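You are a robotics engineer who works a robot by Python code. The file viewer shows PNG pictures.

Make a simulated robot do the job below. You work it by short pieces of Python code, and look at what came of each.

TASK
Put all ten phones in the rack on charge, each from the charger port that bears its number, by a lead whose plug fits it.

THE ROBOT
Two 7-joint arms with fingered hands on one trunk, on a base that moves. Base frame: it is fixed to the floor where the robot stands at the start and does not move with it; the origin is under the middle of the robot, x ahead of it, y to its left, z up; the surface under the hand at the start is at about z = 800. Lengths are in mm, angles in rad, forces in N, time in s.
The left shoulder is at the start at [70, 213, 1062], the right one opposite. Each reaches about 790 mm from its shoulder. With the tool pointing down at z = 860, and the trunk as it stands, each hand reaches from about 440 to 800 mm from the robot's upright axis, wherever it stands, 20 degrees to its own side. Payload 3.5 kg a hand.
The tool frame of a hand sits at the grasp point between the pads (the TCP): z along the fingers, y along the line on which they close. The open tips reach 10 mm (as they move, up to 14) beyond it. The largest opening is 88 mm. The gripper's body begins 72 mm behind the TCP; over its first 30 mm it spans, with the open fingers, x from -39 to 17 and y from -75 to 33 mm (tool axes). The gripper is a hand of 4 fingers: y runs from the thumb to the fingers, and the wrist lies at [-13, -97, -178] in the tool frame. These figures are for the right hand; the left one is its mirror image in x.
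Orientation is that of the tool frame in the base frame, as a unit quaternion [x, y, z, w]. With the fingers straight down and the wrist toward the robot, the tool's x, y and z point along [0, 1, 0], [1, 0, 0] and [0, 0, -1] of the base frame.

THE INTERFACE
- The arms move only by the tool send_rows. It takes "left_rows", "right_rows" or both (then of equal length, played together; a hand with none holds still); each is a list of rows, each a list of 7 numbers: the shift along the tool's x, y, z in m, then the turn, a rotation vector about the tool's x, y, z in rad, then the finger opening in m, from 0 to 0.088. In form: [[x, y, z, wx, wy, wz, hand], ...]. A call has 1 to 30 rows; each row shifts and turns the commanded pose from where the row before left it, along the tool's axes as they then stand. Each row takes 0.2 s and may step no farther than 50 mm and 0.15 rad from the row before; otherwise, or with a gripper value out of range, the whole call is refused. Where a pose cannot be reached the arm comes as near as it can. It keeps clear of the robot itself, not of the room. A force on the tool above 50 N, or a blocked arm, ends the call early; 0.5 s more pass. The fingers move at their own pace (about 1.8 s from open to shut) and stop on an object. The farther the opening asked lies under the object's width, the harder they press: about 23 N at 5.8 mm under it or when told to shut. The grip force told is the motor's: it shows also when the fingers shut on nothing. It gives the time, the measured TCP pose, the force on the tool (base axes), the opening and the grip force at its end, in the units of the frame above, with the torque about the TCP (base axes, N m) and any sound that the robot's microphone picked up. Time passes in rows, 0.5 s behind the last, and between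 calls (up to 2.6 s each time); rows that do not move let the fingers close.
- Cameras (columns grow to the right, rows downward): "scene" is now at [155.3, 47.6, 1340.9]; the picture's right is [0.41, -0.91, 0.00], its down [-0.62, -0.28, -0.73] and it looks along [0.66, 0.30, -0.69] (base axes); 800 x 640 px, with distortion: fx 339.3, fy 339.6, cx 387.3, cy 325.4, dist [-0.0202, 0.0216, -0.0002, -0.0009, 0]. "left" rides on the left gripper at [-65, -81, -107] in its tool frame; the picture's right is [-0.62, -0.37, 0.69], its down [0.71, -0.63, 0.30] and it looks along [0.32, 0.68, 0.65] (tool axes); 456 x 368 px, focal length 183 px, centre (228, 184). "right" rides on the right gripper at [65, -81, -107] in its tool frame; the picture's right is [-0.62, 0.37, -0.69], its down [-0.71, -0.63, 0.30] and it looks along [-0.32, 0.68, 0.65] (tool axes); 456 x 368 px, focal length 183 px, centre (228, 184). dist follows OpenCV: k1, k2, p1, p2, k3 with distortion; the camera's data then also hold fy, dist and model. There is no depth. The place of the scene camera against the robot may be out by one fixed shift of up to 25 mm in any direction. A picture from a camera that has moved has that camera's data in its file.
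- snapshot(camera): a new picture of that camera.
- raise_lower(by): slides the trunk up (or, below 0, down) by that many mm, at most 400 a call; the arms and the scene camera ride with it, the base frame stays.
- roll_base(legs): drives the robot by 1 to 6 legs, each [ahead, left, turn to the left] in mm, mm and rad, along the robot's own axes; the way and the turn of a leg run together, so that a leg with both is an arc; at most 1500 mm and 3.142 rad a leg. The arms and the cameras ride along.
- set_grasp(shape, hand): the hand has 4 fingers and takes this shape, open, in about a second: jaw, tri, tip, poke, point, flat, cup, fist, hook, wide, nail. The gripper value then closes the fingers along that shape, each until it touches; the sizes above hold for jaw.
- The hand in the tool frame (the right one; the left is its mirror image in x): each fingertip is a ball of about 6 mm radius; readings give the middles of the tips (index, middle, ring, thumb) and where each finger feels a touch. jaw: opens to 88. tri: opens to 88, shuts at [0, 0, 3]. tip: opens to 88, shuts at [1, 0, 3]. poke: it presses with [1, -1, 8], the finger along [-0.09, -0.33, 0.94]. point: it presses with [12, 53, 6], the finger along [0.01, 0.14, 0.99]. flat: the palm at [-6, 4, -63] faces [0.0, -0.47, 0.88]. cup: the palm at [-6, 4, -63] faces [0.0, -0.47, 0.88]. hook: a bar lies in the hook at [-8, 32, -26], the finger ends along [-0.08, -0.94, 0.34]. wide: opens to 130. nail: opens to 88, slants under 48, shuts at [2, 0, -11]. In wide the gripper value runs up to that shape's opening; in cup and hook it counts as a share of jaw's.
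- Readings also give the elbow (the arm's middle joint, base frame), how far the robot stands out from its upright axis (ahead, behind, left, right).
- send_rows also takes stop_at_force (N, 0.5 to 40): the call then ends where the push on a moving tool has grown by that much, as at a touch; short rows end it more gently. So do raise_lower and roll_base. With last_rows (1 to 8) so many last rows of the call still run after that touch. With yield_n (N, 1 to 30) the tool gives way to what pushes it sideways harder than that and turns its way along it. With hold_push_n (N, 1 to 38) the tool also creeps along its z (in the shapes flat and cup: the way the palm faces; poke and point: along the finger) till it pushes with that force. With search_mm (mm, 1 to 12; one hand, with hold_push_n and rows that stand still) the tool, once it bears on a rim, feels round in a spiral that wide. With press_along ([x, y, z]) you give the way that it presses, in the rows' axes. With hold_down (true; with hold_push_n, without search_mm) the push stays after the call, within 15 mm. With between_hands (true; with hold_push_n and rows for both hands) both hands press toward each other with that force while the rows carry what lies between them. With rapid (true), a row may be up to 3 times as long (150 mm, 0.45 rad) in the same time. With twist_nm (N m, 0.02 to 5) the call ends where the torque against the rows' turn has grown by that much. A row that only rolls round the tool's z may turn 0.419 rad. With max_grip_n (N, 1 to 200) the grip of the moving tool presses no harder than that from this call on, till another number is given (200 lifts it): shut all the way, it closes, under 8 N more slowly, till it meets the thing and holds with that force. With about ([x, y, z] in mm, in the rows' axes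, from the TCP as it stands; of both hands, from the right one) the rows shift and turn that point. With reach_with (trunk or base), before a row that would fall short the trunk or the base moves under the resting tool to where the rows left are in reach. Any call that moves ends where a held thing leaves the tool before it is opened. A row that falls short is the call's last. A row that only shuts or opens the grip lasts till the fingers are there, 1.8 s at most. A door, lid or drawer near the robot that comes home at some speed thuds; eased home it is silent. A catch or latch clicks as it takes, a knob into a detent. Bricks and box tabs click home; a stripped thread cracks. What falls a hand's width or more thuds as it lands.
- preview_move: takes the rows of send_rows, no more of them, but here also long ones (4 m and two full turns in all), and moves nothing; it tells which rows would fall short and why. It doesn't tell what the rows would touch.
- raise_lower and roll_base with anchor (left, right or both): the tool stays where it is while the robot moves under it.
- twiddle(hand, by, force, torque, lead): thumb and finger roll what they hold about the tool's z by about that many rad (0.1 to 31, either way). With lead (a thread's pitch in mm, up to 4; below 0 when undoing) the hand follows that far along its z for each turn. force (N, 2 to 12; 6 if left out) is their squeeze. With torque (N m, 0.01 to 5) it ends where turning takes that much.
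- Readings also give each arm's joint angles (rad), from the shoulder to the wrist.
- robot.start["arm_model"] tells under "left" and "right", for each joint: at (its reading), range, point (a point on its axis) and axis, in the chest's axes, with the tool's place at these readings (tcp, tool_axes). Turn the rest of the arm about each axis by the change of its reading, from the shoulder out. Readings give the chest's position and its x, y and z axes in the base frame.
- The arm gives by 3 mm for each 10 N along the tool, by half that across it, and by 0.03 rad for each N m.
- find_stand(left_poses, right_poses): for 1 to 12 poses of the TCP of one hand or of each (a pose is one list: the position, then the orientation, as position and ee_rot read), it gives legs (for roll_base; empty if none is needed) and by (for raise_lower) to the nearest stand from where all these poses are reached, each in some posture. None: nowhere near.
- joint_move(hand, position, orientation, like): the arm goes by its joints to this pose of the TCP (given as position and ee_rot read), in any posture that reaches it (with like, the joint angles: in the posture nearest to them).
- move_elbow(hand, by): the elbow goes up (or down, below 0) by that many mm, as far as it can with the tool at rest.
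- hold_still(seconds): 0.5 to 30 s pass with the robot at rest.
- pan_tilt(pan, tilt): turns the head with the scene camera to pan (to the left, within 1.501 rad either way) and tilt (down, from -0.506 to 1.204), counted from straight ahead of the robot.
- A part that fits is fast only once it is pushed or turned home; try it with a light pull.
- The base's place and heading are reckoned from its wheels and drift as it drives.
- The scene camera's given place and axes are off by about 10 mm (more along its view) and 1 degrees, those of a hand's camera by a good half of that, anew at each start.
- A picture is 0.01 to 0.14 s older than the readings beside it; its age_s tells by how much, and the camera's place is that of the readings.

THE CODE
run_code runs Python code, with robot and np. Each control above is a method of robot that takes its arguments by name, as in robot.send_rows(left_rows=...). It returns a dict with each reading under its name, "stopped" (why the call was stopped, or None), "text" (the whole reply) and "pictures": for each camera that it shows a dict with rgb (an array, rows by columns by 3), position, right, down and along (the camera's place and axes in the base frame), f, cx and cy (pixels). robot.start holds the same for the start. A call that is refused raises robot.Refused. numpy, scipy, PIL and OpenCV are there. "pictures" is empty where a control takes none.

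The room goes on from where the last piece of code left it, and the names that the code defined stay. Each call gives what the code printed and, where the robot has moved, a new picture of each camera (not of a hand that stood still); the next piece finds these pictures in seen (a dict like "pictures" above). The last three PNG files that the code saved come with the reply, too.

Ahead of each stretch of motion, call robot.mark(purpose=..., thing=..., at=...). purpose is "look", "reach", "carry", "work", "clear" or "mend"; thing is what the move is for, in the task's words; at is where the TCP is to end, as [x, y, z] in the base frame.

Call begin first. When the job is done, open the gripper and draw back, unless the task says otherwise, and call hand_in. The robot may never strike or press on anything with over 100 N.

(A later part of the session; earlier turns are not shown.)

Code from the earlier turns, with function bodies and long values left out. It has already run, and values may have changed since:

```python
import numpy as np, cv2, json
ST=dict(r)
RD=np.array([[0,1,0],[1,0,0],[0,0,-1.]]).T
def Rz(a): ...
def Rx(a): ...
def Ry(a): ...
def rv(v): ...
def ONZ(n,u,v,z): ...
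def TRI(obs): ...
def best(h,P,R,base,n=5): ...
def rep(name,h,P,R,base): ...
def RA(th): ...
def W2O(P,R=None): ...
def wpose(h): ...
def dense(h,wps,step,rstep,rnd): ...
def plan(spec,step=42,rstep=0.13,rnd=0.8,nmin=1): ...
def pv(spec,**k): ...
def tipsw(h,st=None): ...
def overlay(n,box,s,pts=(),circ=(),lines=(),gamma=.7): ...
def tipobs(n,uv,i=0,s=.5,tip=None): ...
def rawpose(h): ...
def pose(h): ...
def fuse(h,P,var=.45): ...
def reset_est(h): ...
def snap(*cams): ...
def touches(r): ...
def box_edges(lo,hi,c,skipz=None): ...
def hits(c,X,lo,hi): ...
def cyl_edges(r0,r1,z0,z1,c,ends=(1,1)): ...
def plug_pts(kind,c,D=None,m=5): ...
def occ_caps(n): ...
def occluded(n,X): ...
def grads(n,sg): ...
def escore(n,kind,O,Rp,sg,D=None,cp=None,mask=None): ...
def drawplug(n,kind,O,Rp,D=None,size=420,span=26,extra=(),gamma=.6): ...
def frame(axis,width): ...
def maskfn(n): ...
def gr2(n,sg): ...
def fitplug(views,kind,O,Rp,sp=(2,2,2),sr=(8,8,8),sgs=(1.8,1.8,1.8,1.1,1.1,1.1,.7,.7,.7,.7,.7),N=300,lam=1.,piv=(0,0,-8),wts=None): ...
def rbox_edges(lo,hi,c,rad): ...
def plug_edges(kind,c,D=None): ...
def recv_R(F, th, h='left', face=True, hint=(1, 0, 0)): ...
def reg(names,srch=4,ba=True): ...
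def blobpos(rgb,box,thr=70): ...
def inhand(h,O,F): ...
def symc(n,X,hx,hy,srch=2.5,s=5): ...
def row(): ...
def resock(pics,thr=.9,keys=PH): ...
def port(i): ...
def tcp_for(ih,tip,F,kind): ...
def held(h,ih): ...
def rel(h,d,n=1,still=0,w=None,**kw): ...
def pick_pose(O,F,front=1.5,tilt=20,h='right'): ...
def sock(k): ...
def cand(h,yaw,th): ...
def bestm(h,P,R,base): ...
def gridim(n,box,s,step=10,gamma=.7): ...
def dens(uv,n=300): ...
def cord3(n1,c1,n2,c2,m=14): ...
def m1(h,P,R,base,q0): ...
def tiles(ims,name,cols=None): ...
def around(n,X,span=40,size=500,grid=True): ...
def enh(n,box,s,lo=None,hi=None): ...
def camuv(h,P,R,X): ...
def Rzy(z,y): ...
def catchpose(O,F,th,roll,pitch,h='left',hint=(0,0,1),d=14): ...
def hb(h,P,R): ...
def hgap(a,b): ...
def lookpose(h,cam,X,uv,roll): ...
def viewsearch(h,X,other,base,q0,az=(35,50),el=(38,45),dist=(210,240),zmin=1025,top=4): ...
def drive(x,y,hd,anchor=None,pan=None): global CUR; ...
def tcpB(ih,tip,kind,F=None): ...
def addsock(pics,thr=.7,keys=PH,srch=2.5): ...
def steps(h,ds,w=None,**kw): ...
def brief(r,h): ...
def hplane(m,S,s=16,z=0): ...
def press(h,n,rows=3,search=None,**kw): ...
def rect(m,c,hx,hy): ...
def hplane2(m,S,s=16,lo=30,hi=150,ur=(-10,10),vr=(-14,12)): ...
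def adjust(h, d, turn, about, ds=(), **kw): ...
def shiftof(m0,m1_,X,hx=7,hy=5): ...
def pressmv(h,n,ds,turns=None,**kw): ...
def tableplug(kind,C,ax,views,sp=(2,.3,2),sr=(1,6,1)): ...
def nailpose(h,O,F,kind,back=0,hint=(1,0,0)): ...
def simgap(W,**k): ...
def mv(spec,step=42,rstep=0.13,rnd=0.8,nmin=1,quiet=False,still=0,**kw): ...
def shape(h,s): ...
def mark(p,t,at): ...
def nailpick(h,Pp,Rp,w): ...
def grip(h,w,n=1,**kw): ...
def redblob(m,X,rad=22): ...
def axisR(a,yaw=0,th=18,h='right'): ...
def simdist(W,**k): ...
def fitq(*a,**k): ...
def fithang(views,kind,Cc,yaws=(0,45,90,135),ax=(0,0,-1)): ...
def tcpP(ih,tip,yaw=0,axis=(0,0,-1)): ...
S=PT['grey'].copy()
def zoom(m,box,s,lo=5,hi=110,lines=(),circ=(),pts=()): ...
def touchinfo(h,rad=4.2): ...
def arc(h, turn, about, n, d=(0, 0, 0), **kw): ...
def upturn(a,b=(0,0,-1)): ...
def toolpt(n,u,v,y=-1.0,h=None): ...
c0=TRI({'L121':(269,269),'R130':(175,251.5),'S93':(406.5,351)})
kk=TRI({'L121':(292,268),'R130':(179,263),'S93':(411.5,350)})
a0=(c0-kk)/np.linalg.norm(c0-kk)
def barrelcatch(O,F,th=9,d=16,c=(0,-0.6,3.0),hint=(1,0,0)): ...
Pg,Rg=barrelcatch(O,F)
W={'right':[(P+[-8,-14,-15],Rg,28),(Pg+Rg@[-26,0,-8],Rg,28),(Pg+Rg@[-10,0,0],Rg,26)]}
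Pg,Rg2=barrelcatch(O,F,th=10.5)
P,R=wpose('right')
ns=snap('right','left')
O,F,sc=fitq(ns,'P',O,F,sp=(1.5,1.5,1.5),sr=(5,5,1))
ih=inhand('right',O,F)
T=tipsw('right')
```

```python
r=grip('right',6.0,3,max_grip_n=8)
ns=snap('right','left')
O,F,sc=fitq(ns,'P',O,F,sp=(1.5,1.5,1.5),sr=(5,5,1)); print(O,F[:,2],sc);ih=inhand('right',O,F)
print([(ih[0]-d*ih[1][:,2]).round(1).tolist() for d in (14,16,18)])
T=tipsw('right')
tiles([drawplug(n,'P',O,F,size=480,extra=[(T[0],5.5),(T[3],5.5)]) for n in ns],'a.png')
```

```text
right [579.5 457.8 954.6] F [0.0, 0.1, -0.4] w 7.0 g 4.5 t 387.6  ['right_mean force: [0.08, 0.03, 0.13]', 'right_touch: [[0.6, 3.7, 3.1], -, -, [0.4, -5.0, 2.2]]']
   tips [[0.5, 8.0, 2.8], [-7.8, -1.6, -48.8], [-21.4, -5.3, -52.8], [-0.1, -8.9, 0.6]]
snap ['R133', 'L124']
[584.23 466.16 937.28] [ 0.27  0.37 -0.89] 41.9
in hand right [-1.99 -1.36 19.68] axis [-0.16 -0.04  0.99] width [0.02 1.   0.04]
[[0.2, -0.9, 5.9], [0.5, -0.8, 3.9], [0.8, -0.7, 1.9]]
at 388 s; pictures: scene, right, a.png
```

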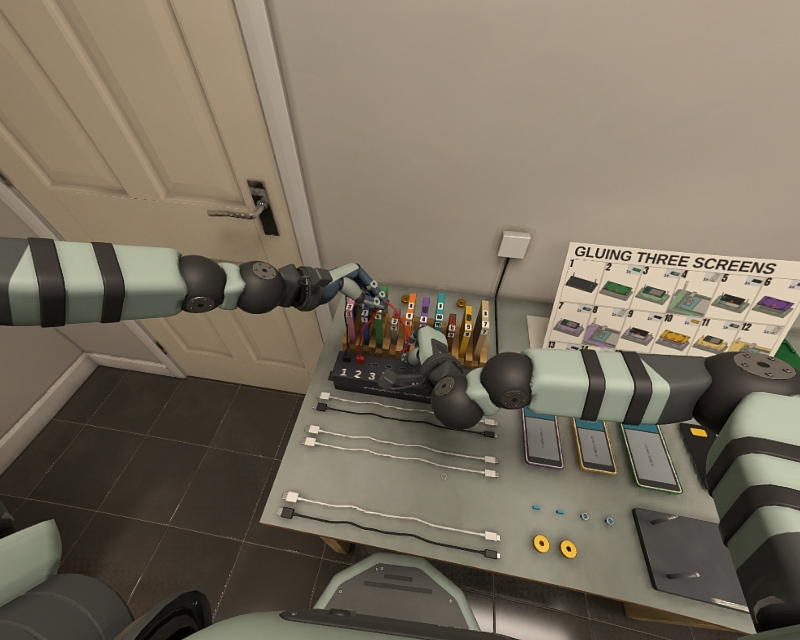

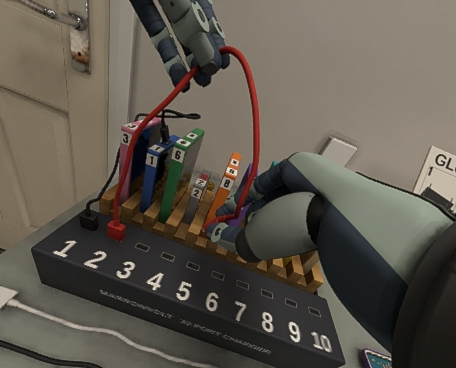

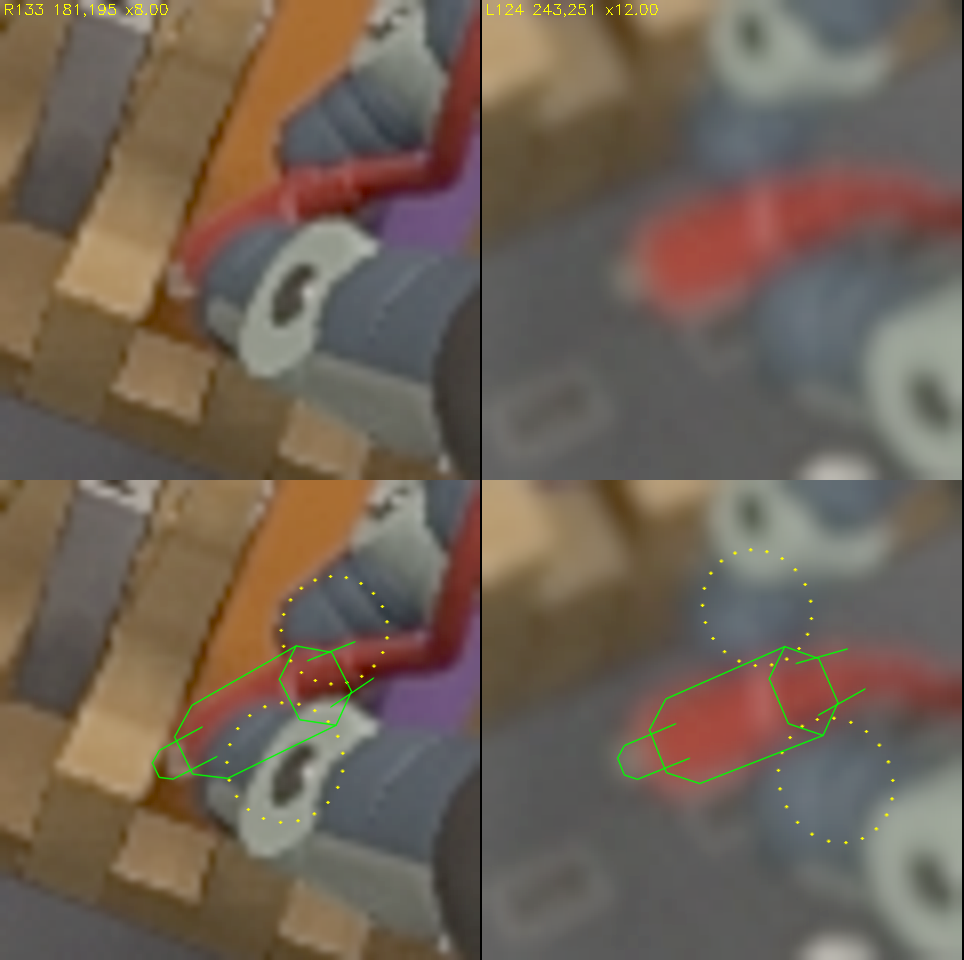

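```python
ihP=ih
Ph,Rh=tcpP(ihP,S+[0,0,6],yaw=0);print(Ph,Rh.round(2))
PL,RL=wpose('left')
r=grip('left',30,1)
Rv=Rz(18)@Ry(-18)@Rx(-26)@RD;Pv=np.array([565,615,1002.])
W={'left':[(PL-RL[:,2]*45,RL,30),(np.array([560,600,1060.]),Rv,24),(Pv,Rv,22)],
   'right':[(np.array([590,470,975.]),wpose('right')[1],6),(np.array([620,494,985.]),Rh,6),(Ph+[-12,0,20],Rh,6),(Ph,Rh,6,10)]}
pv(W,step=22);simgap(W,step=22)
```

```text
[688.48 495.44 955.8 ] [[-0.03  1.    0.03]
 [ 0.99  0.02  0.16]
 [ 0.16  0.04 -0.99]]
left [ 598.1  506.4 1053.7] F [-0.7, 0.3, 0.2] w 29.8 g 0.1 t 388.9  ['left_mean force: [0.12, 0.0, -0.06]']
   tips [[-5.3, 21.8, 4.5], [9.8, 21.0, 3.7], [23.3, 20.6, -0.6], [0.3, -22.3, 1.7]]
11 rows: ['every row is in reach']
gaps [66, 70, 63, 39, 17, 8, 19, 33, 42, 50, 55]
at 389 s; pictures: scene, left
```

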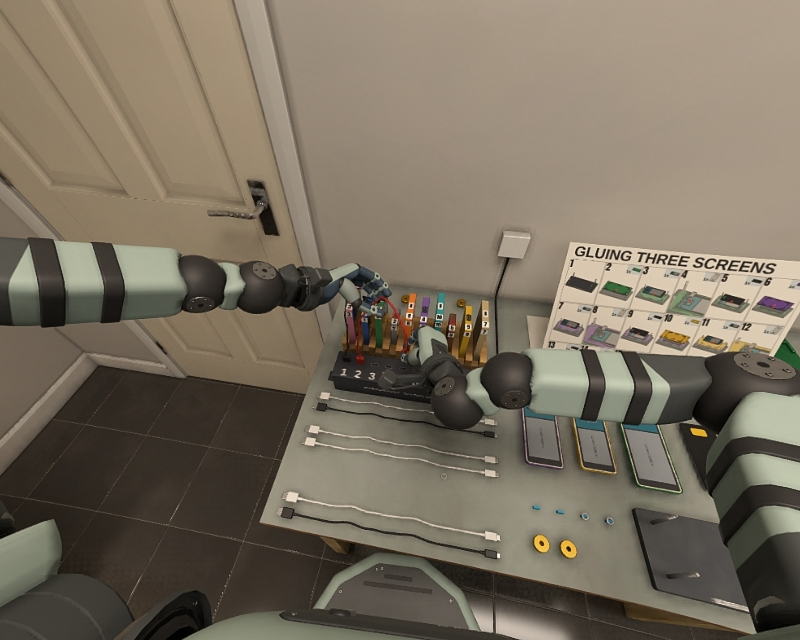

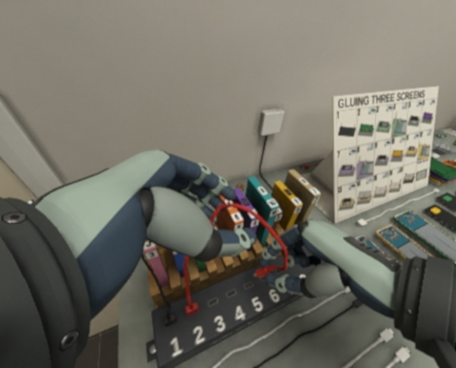

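```python
mark('clear','red lead cord',Pv)
r=mv({'left':W['left']},step=28)
Wr={'right':W['right']};simgap(Wr,step=22)
mark('carry','red lead barrel plug to phone 2',Ph)
r=mv(Wr,step=22,still=1)
ns=snap('right','left','scene')
print(ST['right_fingertips'])
O,F=held('right',ihP)
tiles([drawplug(n,'P',O,F,size=480,extra=[(S,2)]) for n in ns],'a.png')
```

```text
left [ 563.6  615.5 1000.8] F [0.0, 0.5, -0.2] w 22.9 g 0.1 t 391.5  []
   err [-2.5  0.9 -2.2] [0.  0.  0.2] q [2.2, 0.9, 0.5, 2.3, 0.1, 0.8, -0.5]
gaps [51, 38, 28, 25, 28, 41, 59, 64, 62, 59, 58]
right [688.4 495.4 955.1] F [0.0, 0.5, -0.4] w 3.9 g 0.9 t 394.5  ['right_touch: [[0.1, 3.9, 4.3], -, -, [1.2, -5.2, 2.5]]']
   err [-0.2 -0.1 -1.5] [-0.5  0.3  0.3] q [1.5, 0.0, 1.6, 1.1, 1.1, 0.6, -0.5]
snap ['R134', 'L125', 'S94']
[[1.4, 9.1, 3.6], [-7.2, -2.6, -40.1], [-21.2, -5.6, -47.4], [0.0, -10.8, 2.5]]
at 395 s; pictures: scene, right, left, a.png
```

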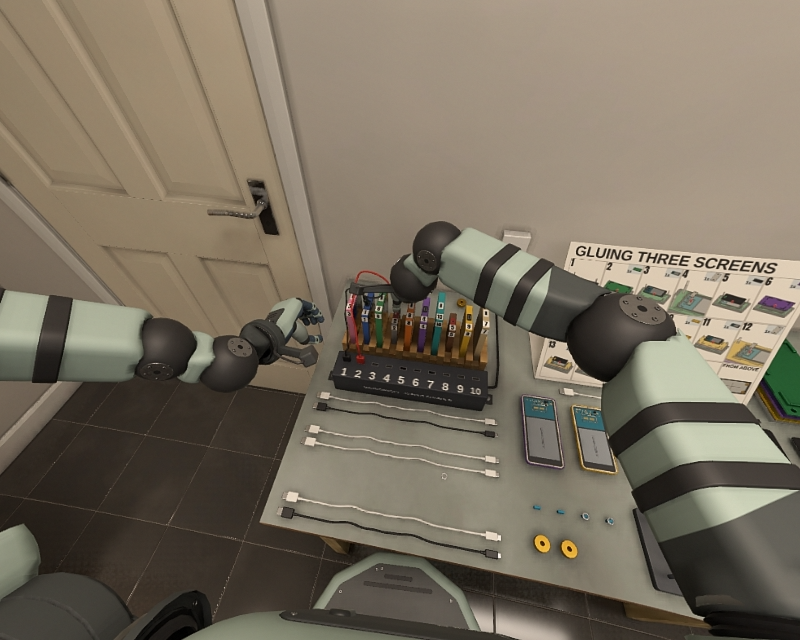

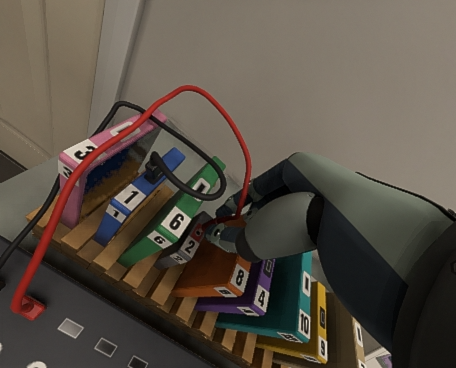

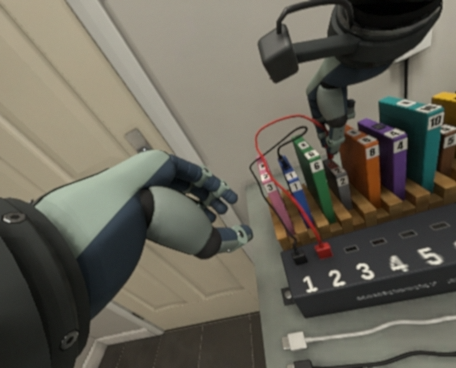

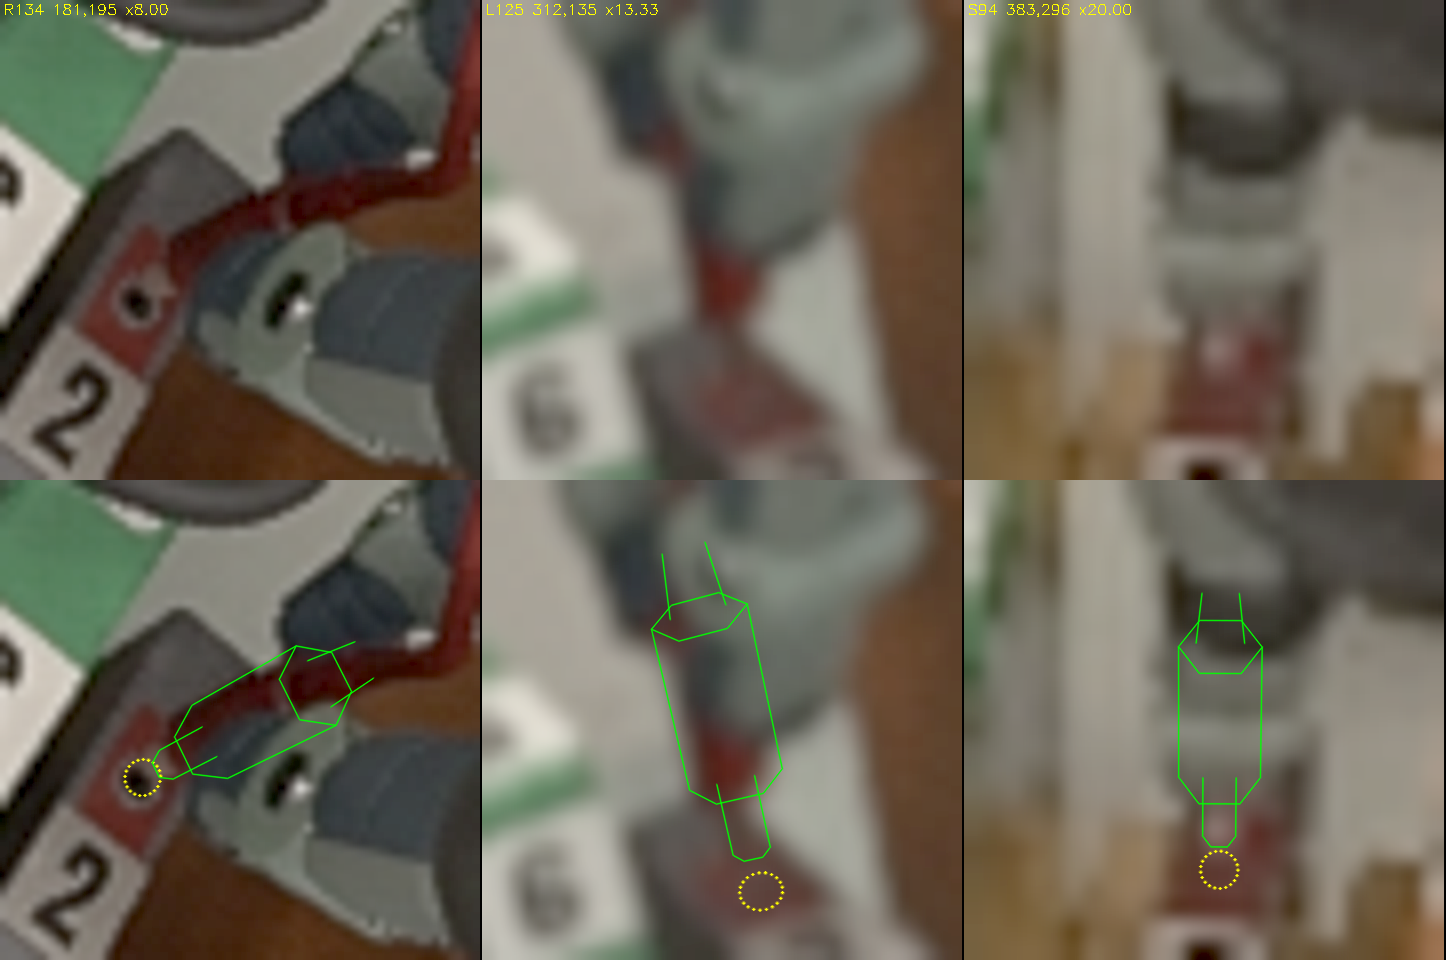

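```python
r=grip('right',0,2,max_grip_n=8)
ns=snap('right','left','scene')
O,F=held('right',ihP)
O2,F2,sc=fitq(ns[:2],'P',O,F,sp=(1,1,1),sr=(4,4,1)); print(O,O2,F2[:,2],sc);ih=inhand('right',O2,F2)
tiles([drawplug(n,'P',O,F,size=480,extra=[(S,2)]) for n in ns],'a.png')
```

```text
right [688.7 495.7 955.2] F [0.1, 0.6, -0.2] w 3.9 g 8.7 t 395.6  ['right_mean force: [0.17, -0.12, -0.15]', 'right_touch: [[0.4, 3.2, 3.6], -, -, [-0.2, -4.4, 2.9]]']
   tips [[0.7, 7.5, 4.3], [-7.6, -3.0, -45.8], [-20.6, -6.0, -52.7], [-0.7, -9.1, 2.0]]
snap ['R135', 'L126', 'S95']
[687.89 496.67 935.37] [687.48 497.61 935.4 ] [-0.01  0.03 -1.  ] 57.3
in hand right [-1.04 -1.74 19.78] axis [-0.12 -0.04  0.99] width [0.02 1.   0.04]
at 396 s; pictures: scene, a.png
```

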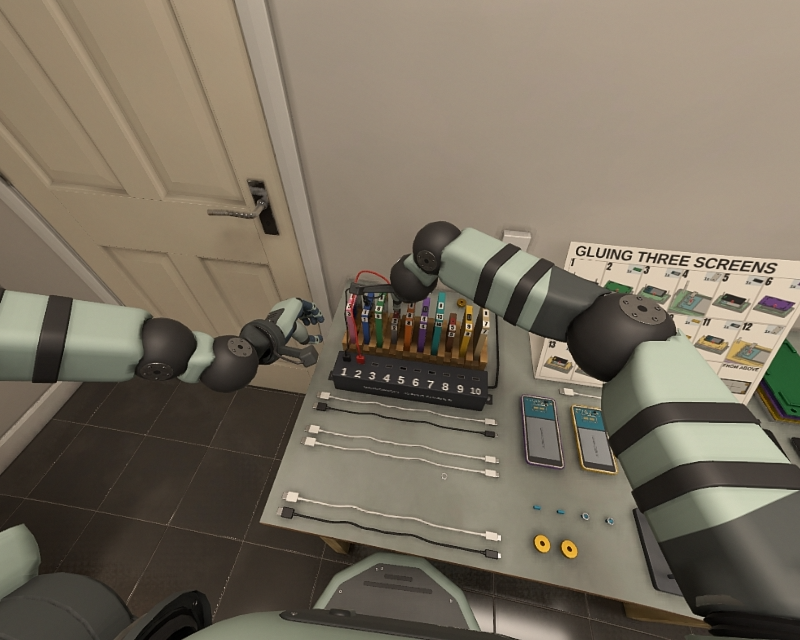

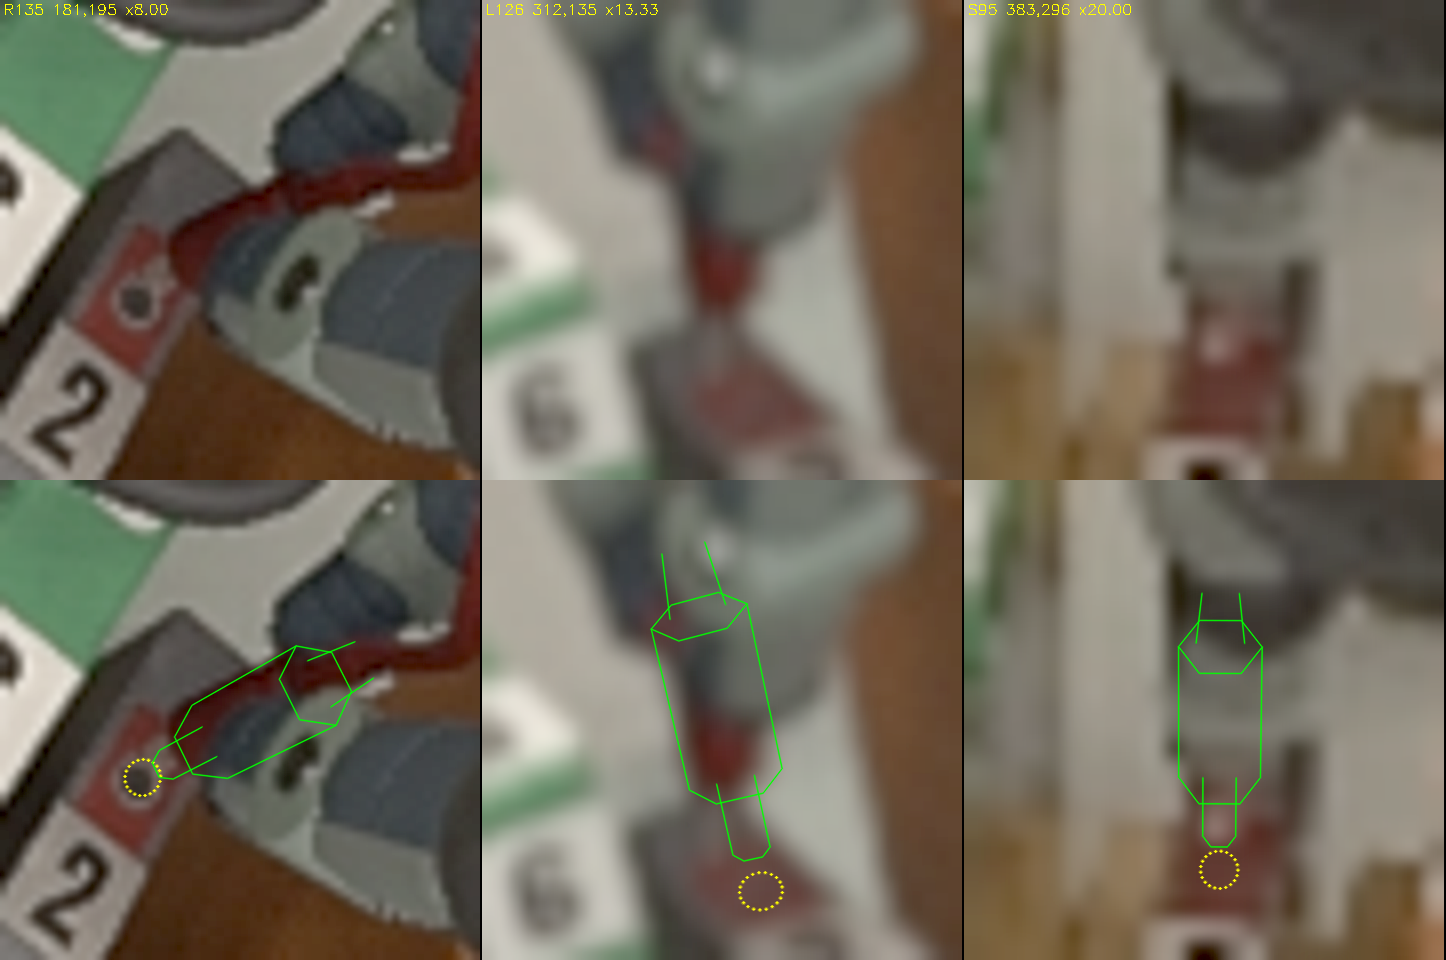

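```python
Sx=ONZ('R135',181+136.5/8,195+300/8,920.7);tip=O2+9.3*F2[:,2];print(Sx,tip)
d=(Sx-tip)*[0.8,0.8,0]
mark('work','red lead barrel plug into phone 2',wpose('right')[0]+d+[0,0,-15])
r=steps('right',[d+[0,0,-2]]+[(0,0,-2)]*6,stop_at_force=2.5)
print(ST['right_fingertips'],[l for l in r['text'].split('\n') if 'right_wrist_torque' in l])
ns=snap('right','left','scene')
O,F=held('right',ih)
tiles([drawplug(n,'P',O,F,size=480,extra=[(S,2)]) for n in ns],'a.png');print(O+9.3*F[:,2])
```

```text
[687.05 496.91 920.7 ] [687.36 497.89 926.11]
right [687.5 495.2 948. ] F [0.4, 0.0, 0.1] w 4.7 g 8.4 t 397.3 stopped in row 6 (right hand): the force on the tool changed by as muc ['right_touch: [[1.2, 3.8, 2.8], -, -, [0.2, -3.8, 1.9]]']
   moved [-1.15 -0.59 -7.16]
[[1.3, 8.5, 2.9], [-7.1, -1.8, -48.8], [-20.9, -3.6, -55.5], [-0.7, -9.1, 2.0]] ['right_wrist_torque: [-0.02, 0.0, -0.03]']
snap ['R136', 'L127', 'S96']
[685.88 497.53 918.55]
at 397 s; pictures: scene, right, a.png
```

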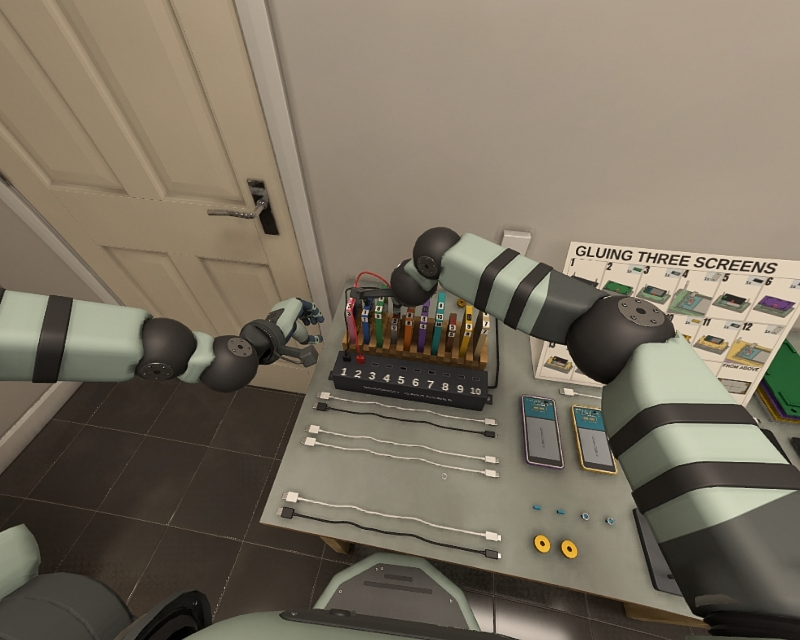

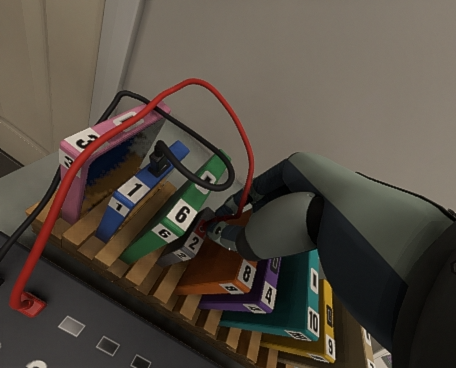

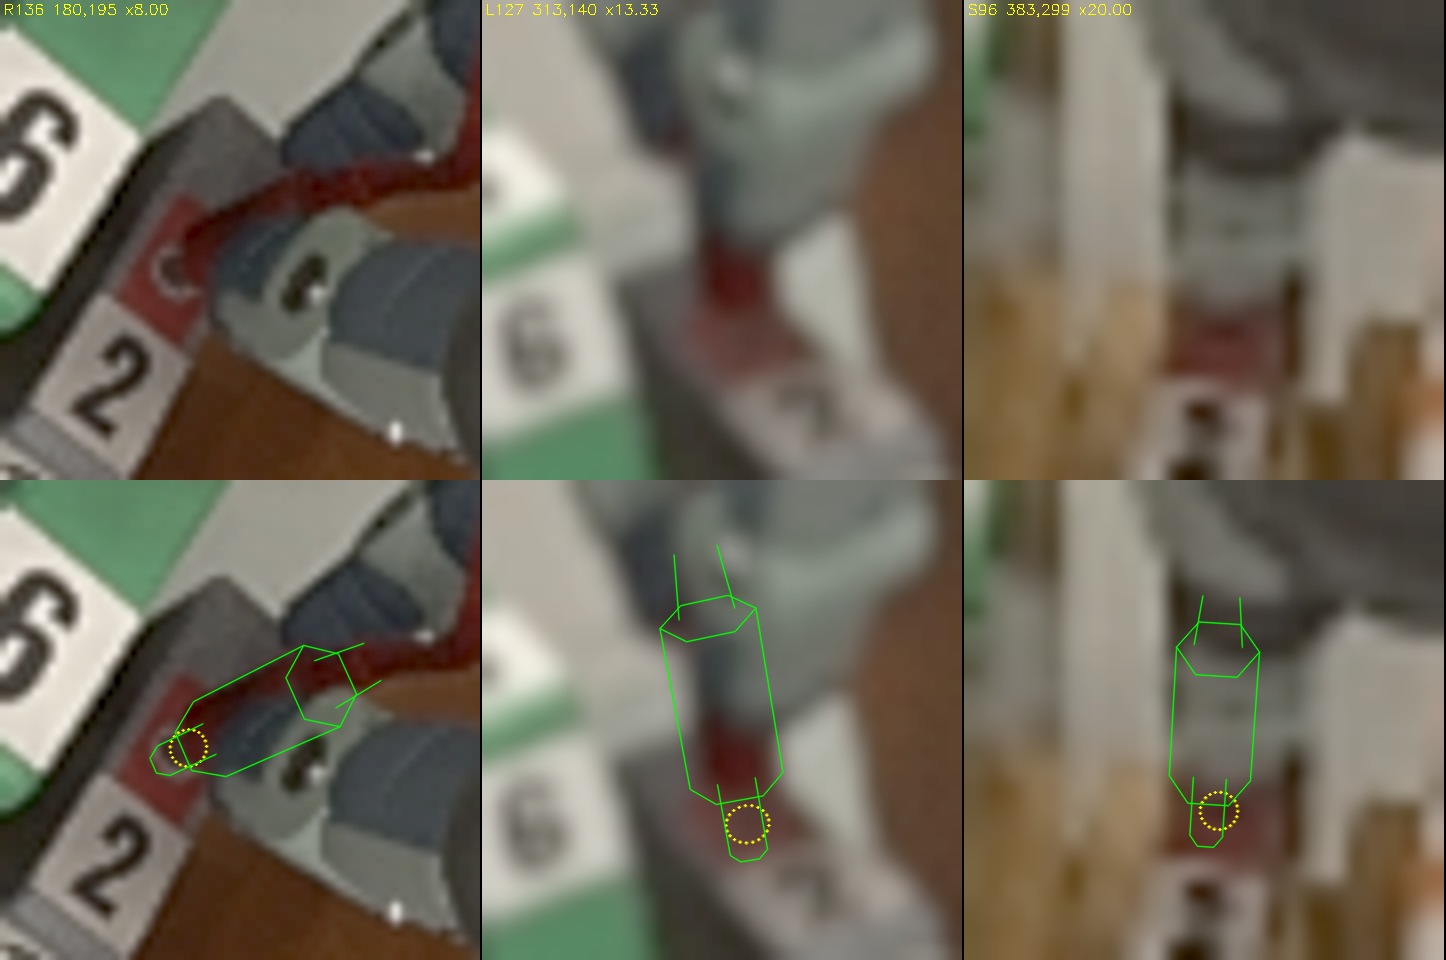

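```python
P,R=wpose('right')
Sx=ONZ('R136',180+174/8,195+270/8,920.7);pin=P+R@np.array([0.6,-0.4,3]);print(Sx,pin)
d=(Sx-pin)*[1,1,0];print(d)
r=pressmv('right',7,[d*0.8,(0,0,0),(0,0,0),(0,0,0),(0,0,0)])
print(ST['right_fingertips'],[l for l in r['text'].split('\n') if 'right_wrist_torque' in l])
ns=snap('right','left')
O,F=held('right',ih)
tiles([drawplug(n,'P',O,F,size=480,extra=[(S,2)]) for n in ns],'a.png');print(O+9.3*F[:,2])
```

```text
[686.44 497.74 920.7 ] [686.88 496.4  944.72]
[-0.44  1.34 -0.  ]
right [687.8 496.4 945.6] F [1.2, -0.3, 6.4] w 4.8 g 8.1 t 398.7  ['right_mean force: [0.91, -0.1, 5.33]', 'right_touch: [[1.2, 4.0, 3.0], -, -, [1.3, -4.2, 2.6]]']
   moved [ 0.6   0.99 -2.  ]
[[1.3, 8.5, 2.9], [-7.1, -1.8, -48.8], [-20.9, -3.6, -55.5], [1.1, -8.2, 2.0]] ['right_wrist_torque: [0.0, -0.04, 0.02]']
snap ['R137', 'L128']
[686.73 499.06 916.06]
at 399 s; pictures: scene, a.png
```

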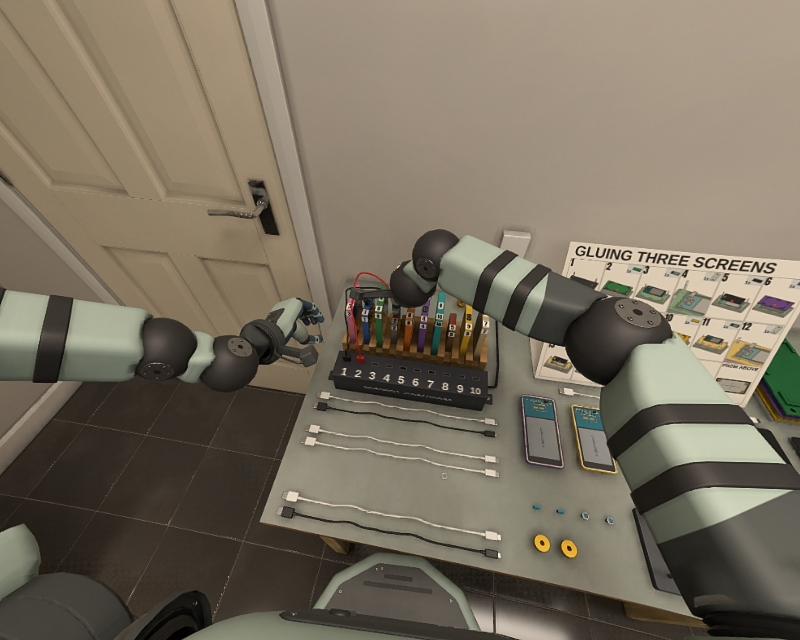

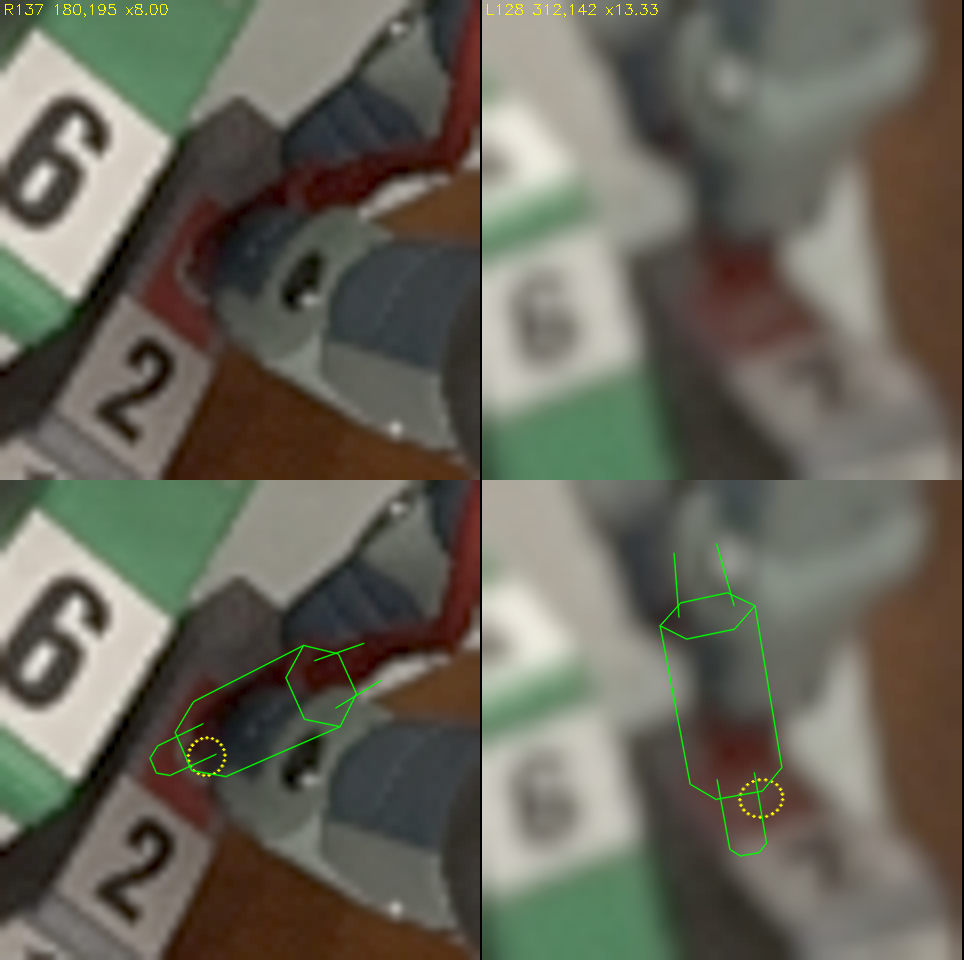

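```python
r=pressmv('right',14.5,[(-0.5,0,0),(-0.4,0,0),(0,0,0),(0,0,0),(0,0,0),(0,0,0)])
print(ST['right_fingertips'],[l for l in r['text'].split('\n') if 'right_wrist_torque' in l])
ns=snap('right','left')
O,F=held('right',ih)
tiles([drawplug(n,'P',O,F,size=480,extra=[(S,2)]) for n in ns],'a.png');print(O+9.3*F[:,2])
```

```text
right [687.2 497.3 938. ] F [0.2, -0.2, 12.7] w 3.7 g 7.3 t 400.2  ['right_mean force: [0.28, 0.09, 8.07]', 'right_touch: [[0.6, 4.1, 2.7], -, [-25.1, 12.4, -24.7], [1.3, -5.0, 1.8]]']
   moved [-0.77  0.41 -7.11]
[[0.8, 4.7, 2.2], [-7.1, -1.8, -48.8], [-20.5, -3.8, -55.7], [0.4, -7.0, 2.6]] ['right_wrist_torque: [-0.25, -0.07, 0.0]']
snap ['R138', 'L129']
[686.66 499.58 909.  ]
at 400 s; pictures: scene, right, a.png
```

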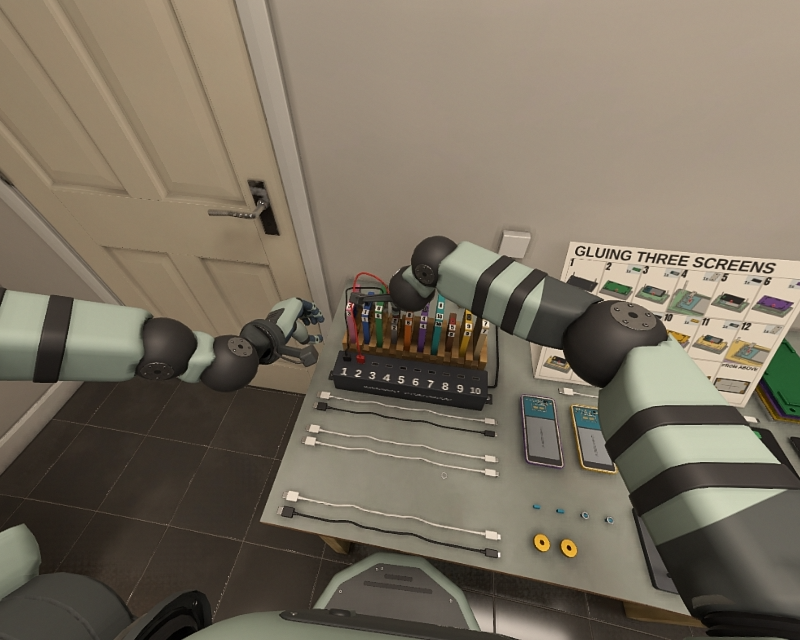

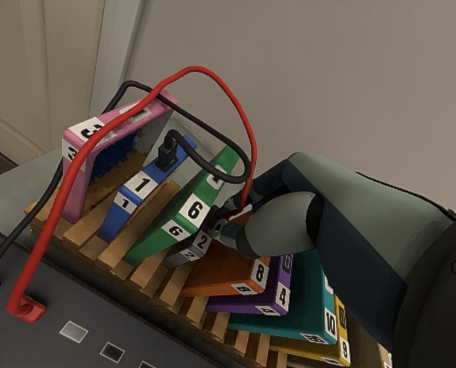

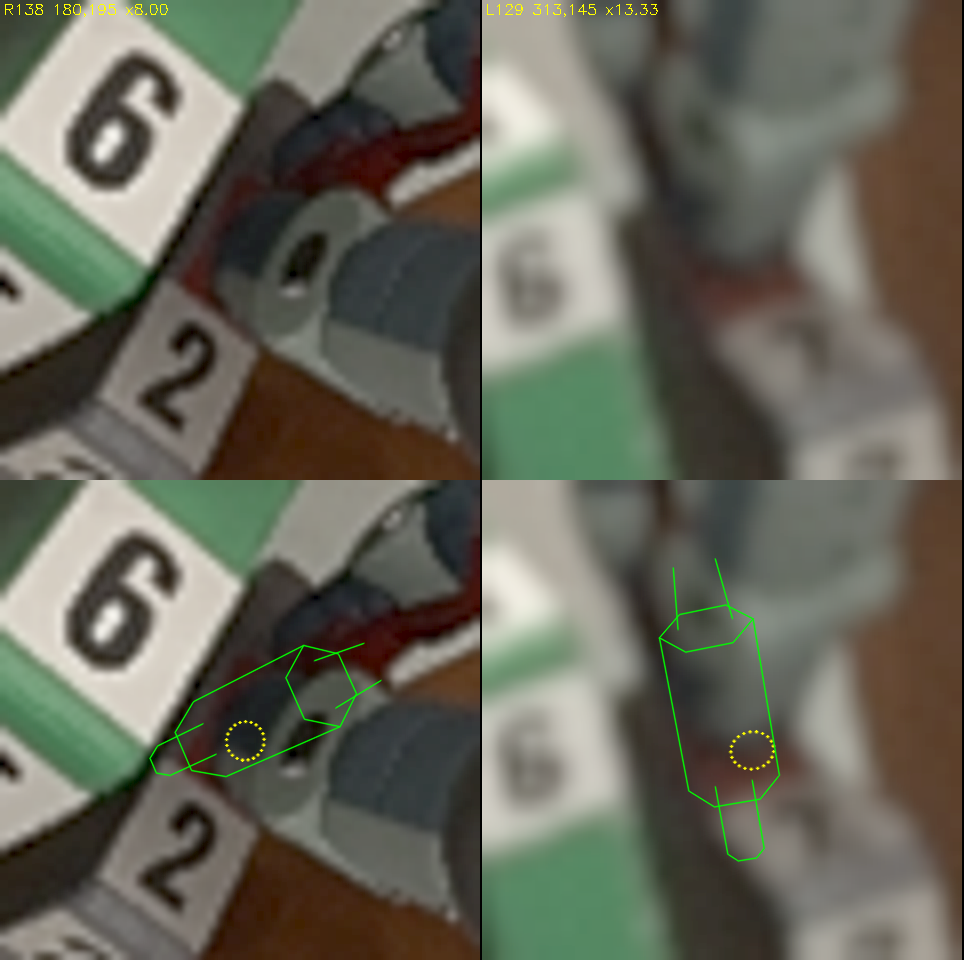

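```python
mark('mend','red lead barrel plug',[687.5,496.5,953])
r=grip('right',13,1)
r=steps('right',[(0,-0.3,6),(0,-0.3,6),(0,0,6)],w=13)
ns=snap('right','left','scene')
P,R=wpose('right')
O,F,sc=fitq(ns[:2],'P',S+[-1,1,4.5],frame([0,0,-1],[1,0,0]),sp=(1.5,1.5,2),sr=(6,6,1)); print(O,F[:,2],sc);ih=inhand('right',O,F)
print([(ih[0]-d*ih[1][:,2]).round(1).tolist() for d in (20,24,28)],ST['right_fingertips'])
tiles([drawplug(n,'P',O,F,size=480,extra=[(S,2)]) for n in ns],'a.png')
```

```text
right [687.6 497.4 938.1] F [0.2, 0.3, -0.3] w 11.3 g 0.0 t 402.8  ['right_mean force: [-0.27, -0.08, 0.62]']
   tips [[1.0, 9.0, 2.6], [-7.1, -1.8, -48.8], [-20.5, -3.9, -55.3], [1.6, -11.3, 2.0]]
right [685.7 494.9 946.1] F [-0.1, -0.1, -0.9] w 11.4 g 0.1 t 403.8  []
   moved [-1.91 -2.51  8.04]
snap ['R139', 'L130', 'S97']
[686.65 496.61 925.72] [ 0.04 -0.02 -1.  ] 37.3
in hand right [-2.04 -0.48 20.71] axis [-0.16  0.    0.99] width [-0.03  1.   -0.01]
[[1.2, -0.6, 1.0], [1.9, -0.6, -3.0], [2.5, -0.6, -6.9]] [[0.5, 10.1, 2.6], [-7.1, -1.8, -48.8], [-20.5, -3.9, -55.3], [1.6, -11.3, 2.0]]
at 404 s; pictures: scene, right, a.png
```

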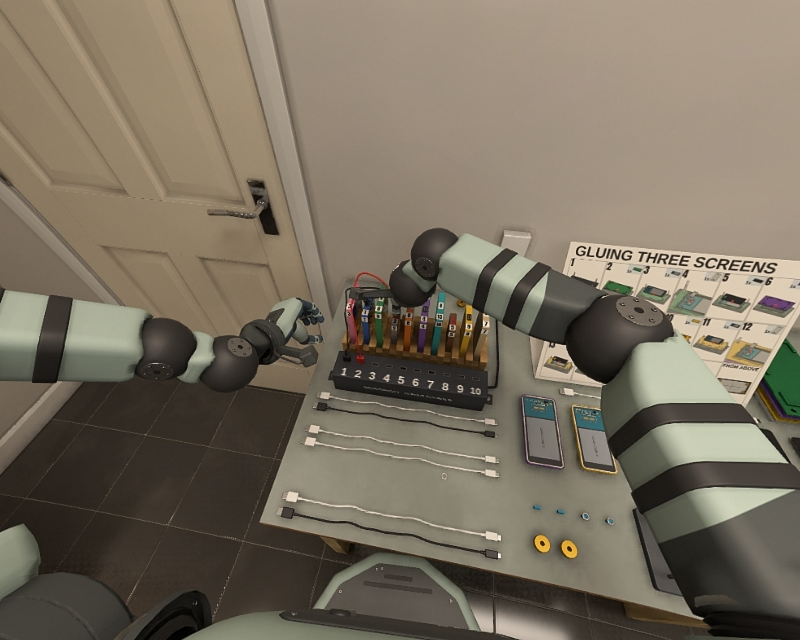

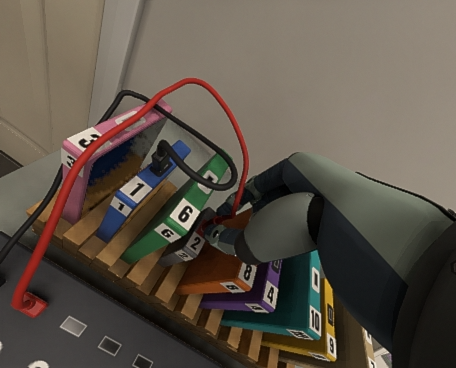

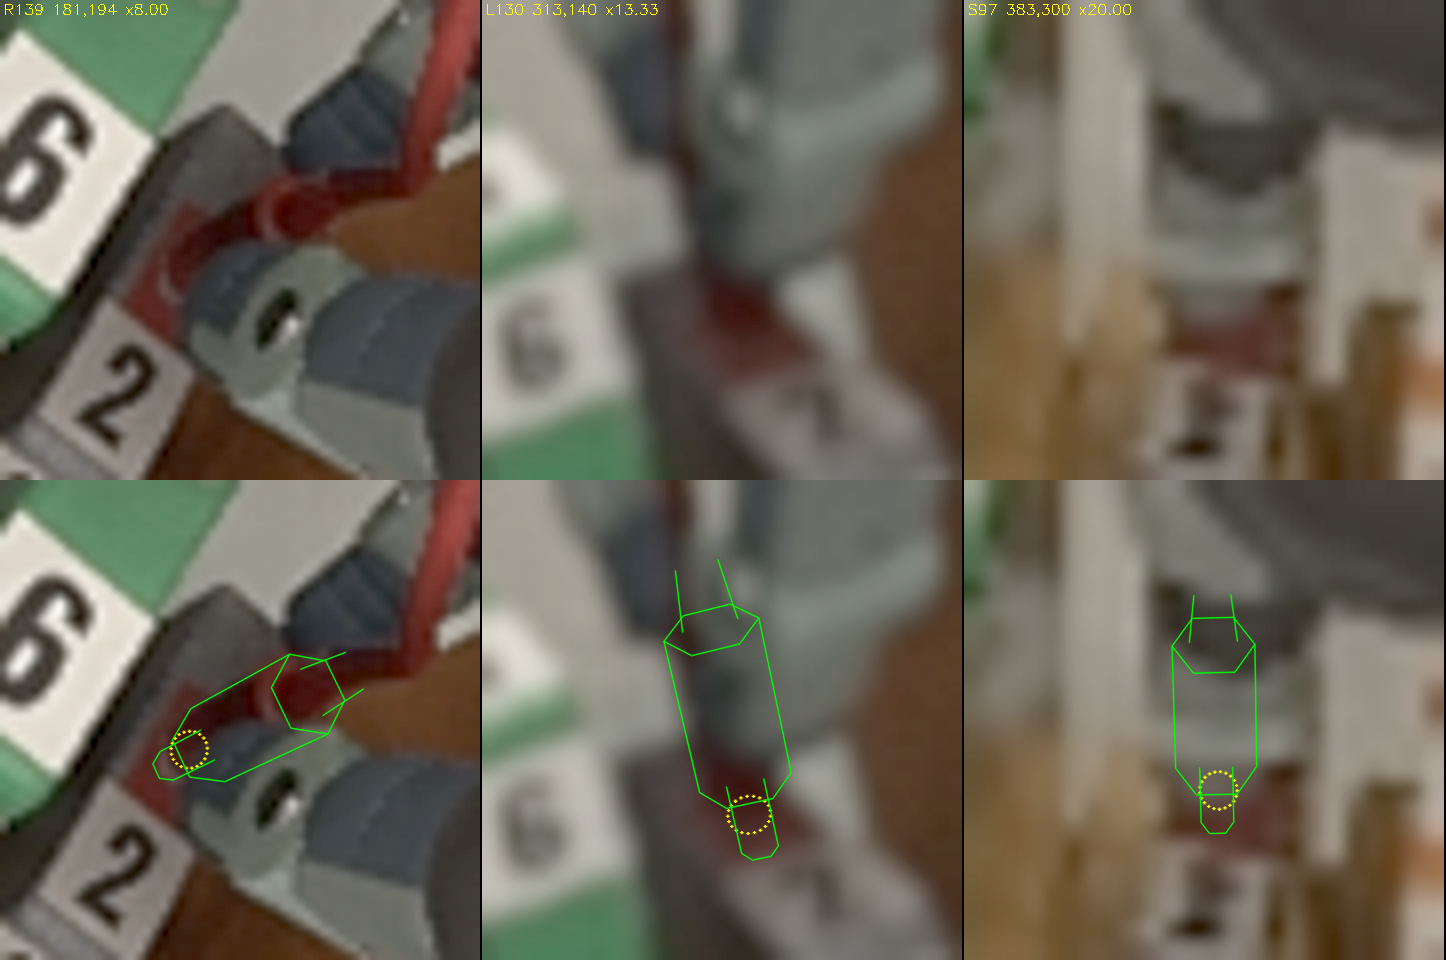

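```python
P,R=wpose('right')
r=steps('right',[R@np.array([1.6,0,-5.5])],w=13)
ns=snap('right','left')
O,F,sc=fitq(ns[:2],'P',S+[-1,0,3.8],frame([0,0,-1],[1,0,0]),sp=(1.5,1.5,1),sr=(5,5,1)); print(O,F[:,2],sc);ih=inhand('right',O,F)
print([(ih[0]-d*ih[1][:,2]).round(1).tolist() for d in (20,24,28)],ST['right_fingertips'])
T=tipsw('right')
tiles([drawplug(n,'P',O,F,size=600,extra=[(S,2),(T[0],5.5),(T[3],5.5)],gamma=.45) for n in ns],'a.png')
```

```text
right [684.2 498.  953.2] F [-0.4, 0.1, -0.2] w 12.1 g 0.0 t 404.5  []
   moved [-2.25  2.34  6.69]
snap ['R140', 'L131']
[687.4  497.56 924.58] [ 0.03 -0.03 -1.  ] 38.8
in hand right [-4.89  1.46 28.5 ] axis [-0.18 -0.    0.98] width [-0.03  1.   -0.  ]
[[-1.3, 1.5, 8.8], [-0.6, 1.5, 4.9], [0.1, 1.5, 0.9]] [[0.5, 10.1, 2.6], [-6.3, -3.0, -46.7], [-21.0, -4.7, -54.2], [1.6, -11.3, 2.0]]
at 404 s; pictures: scene, right, a.png
```

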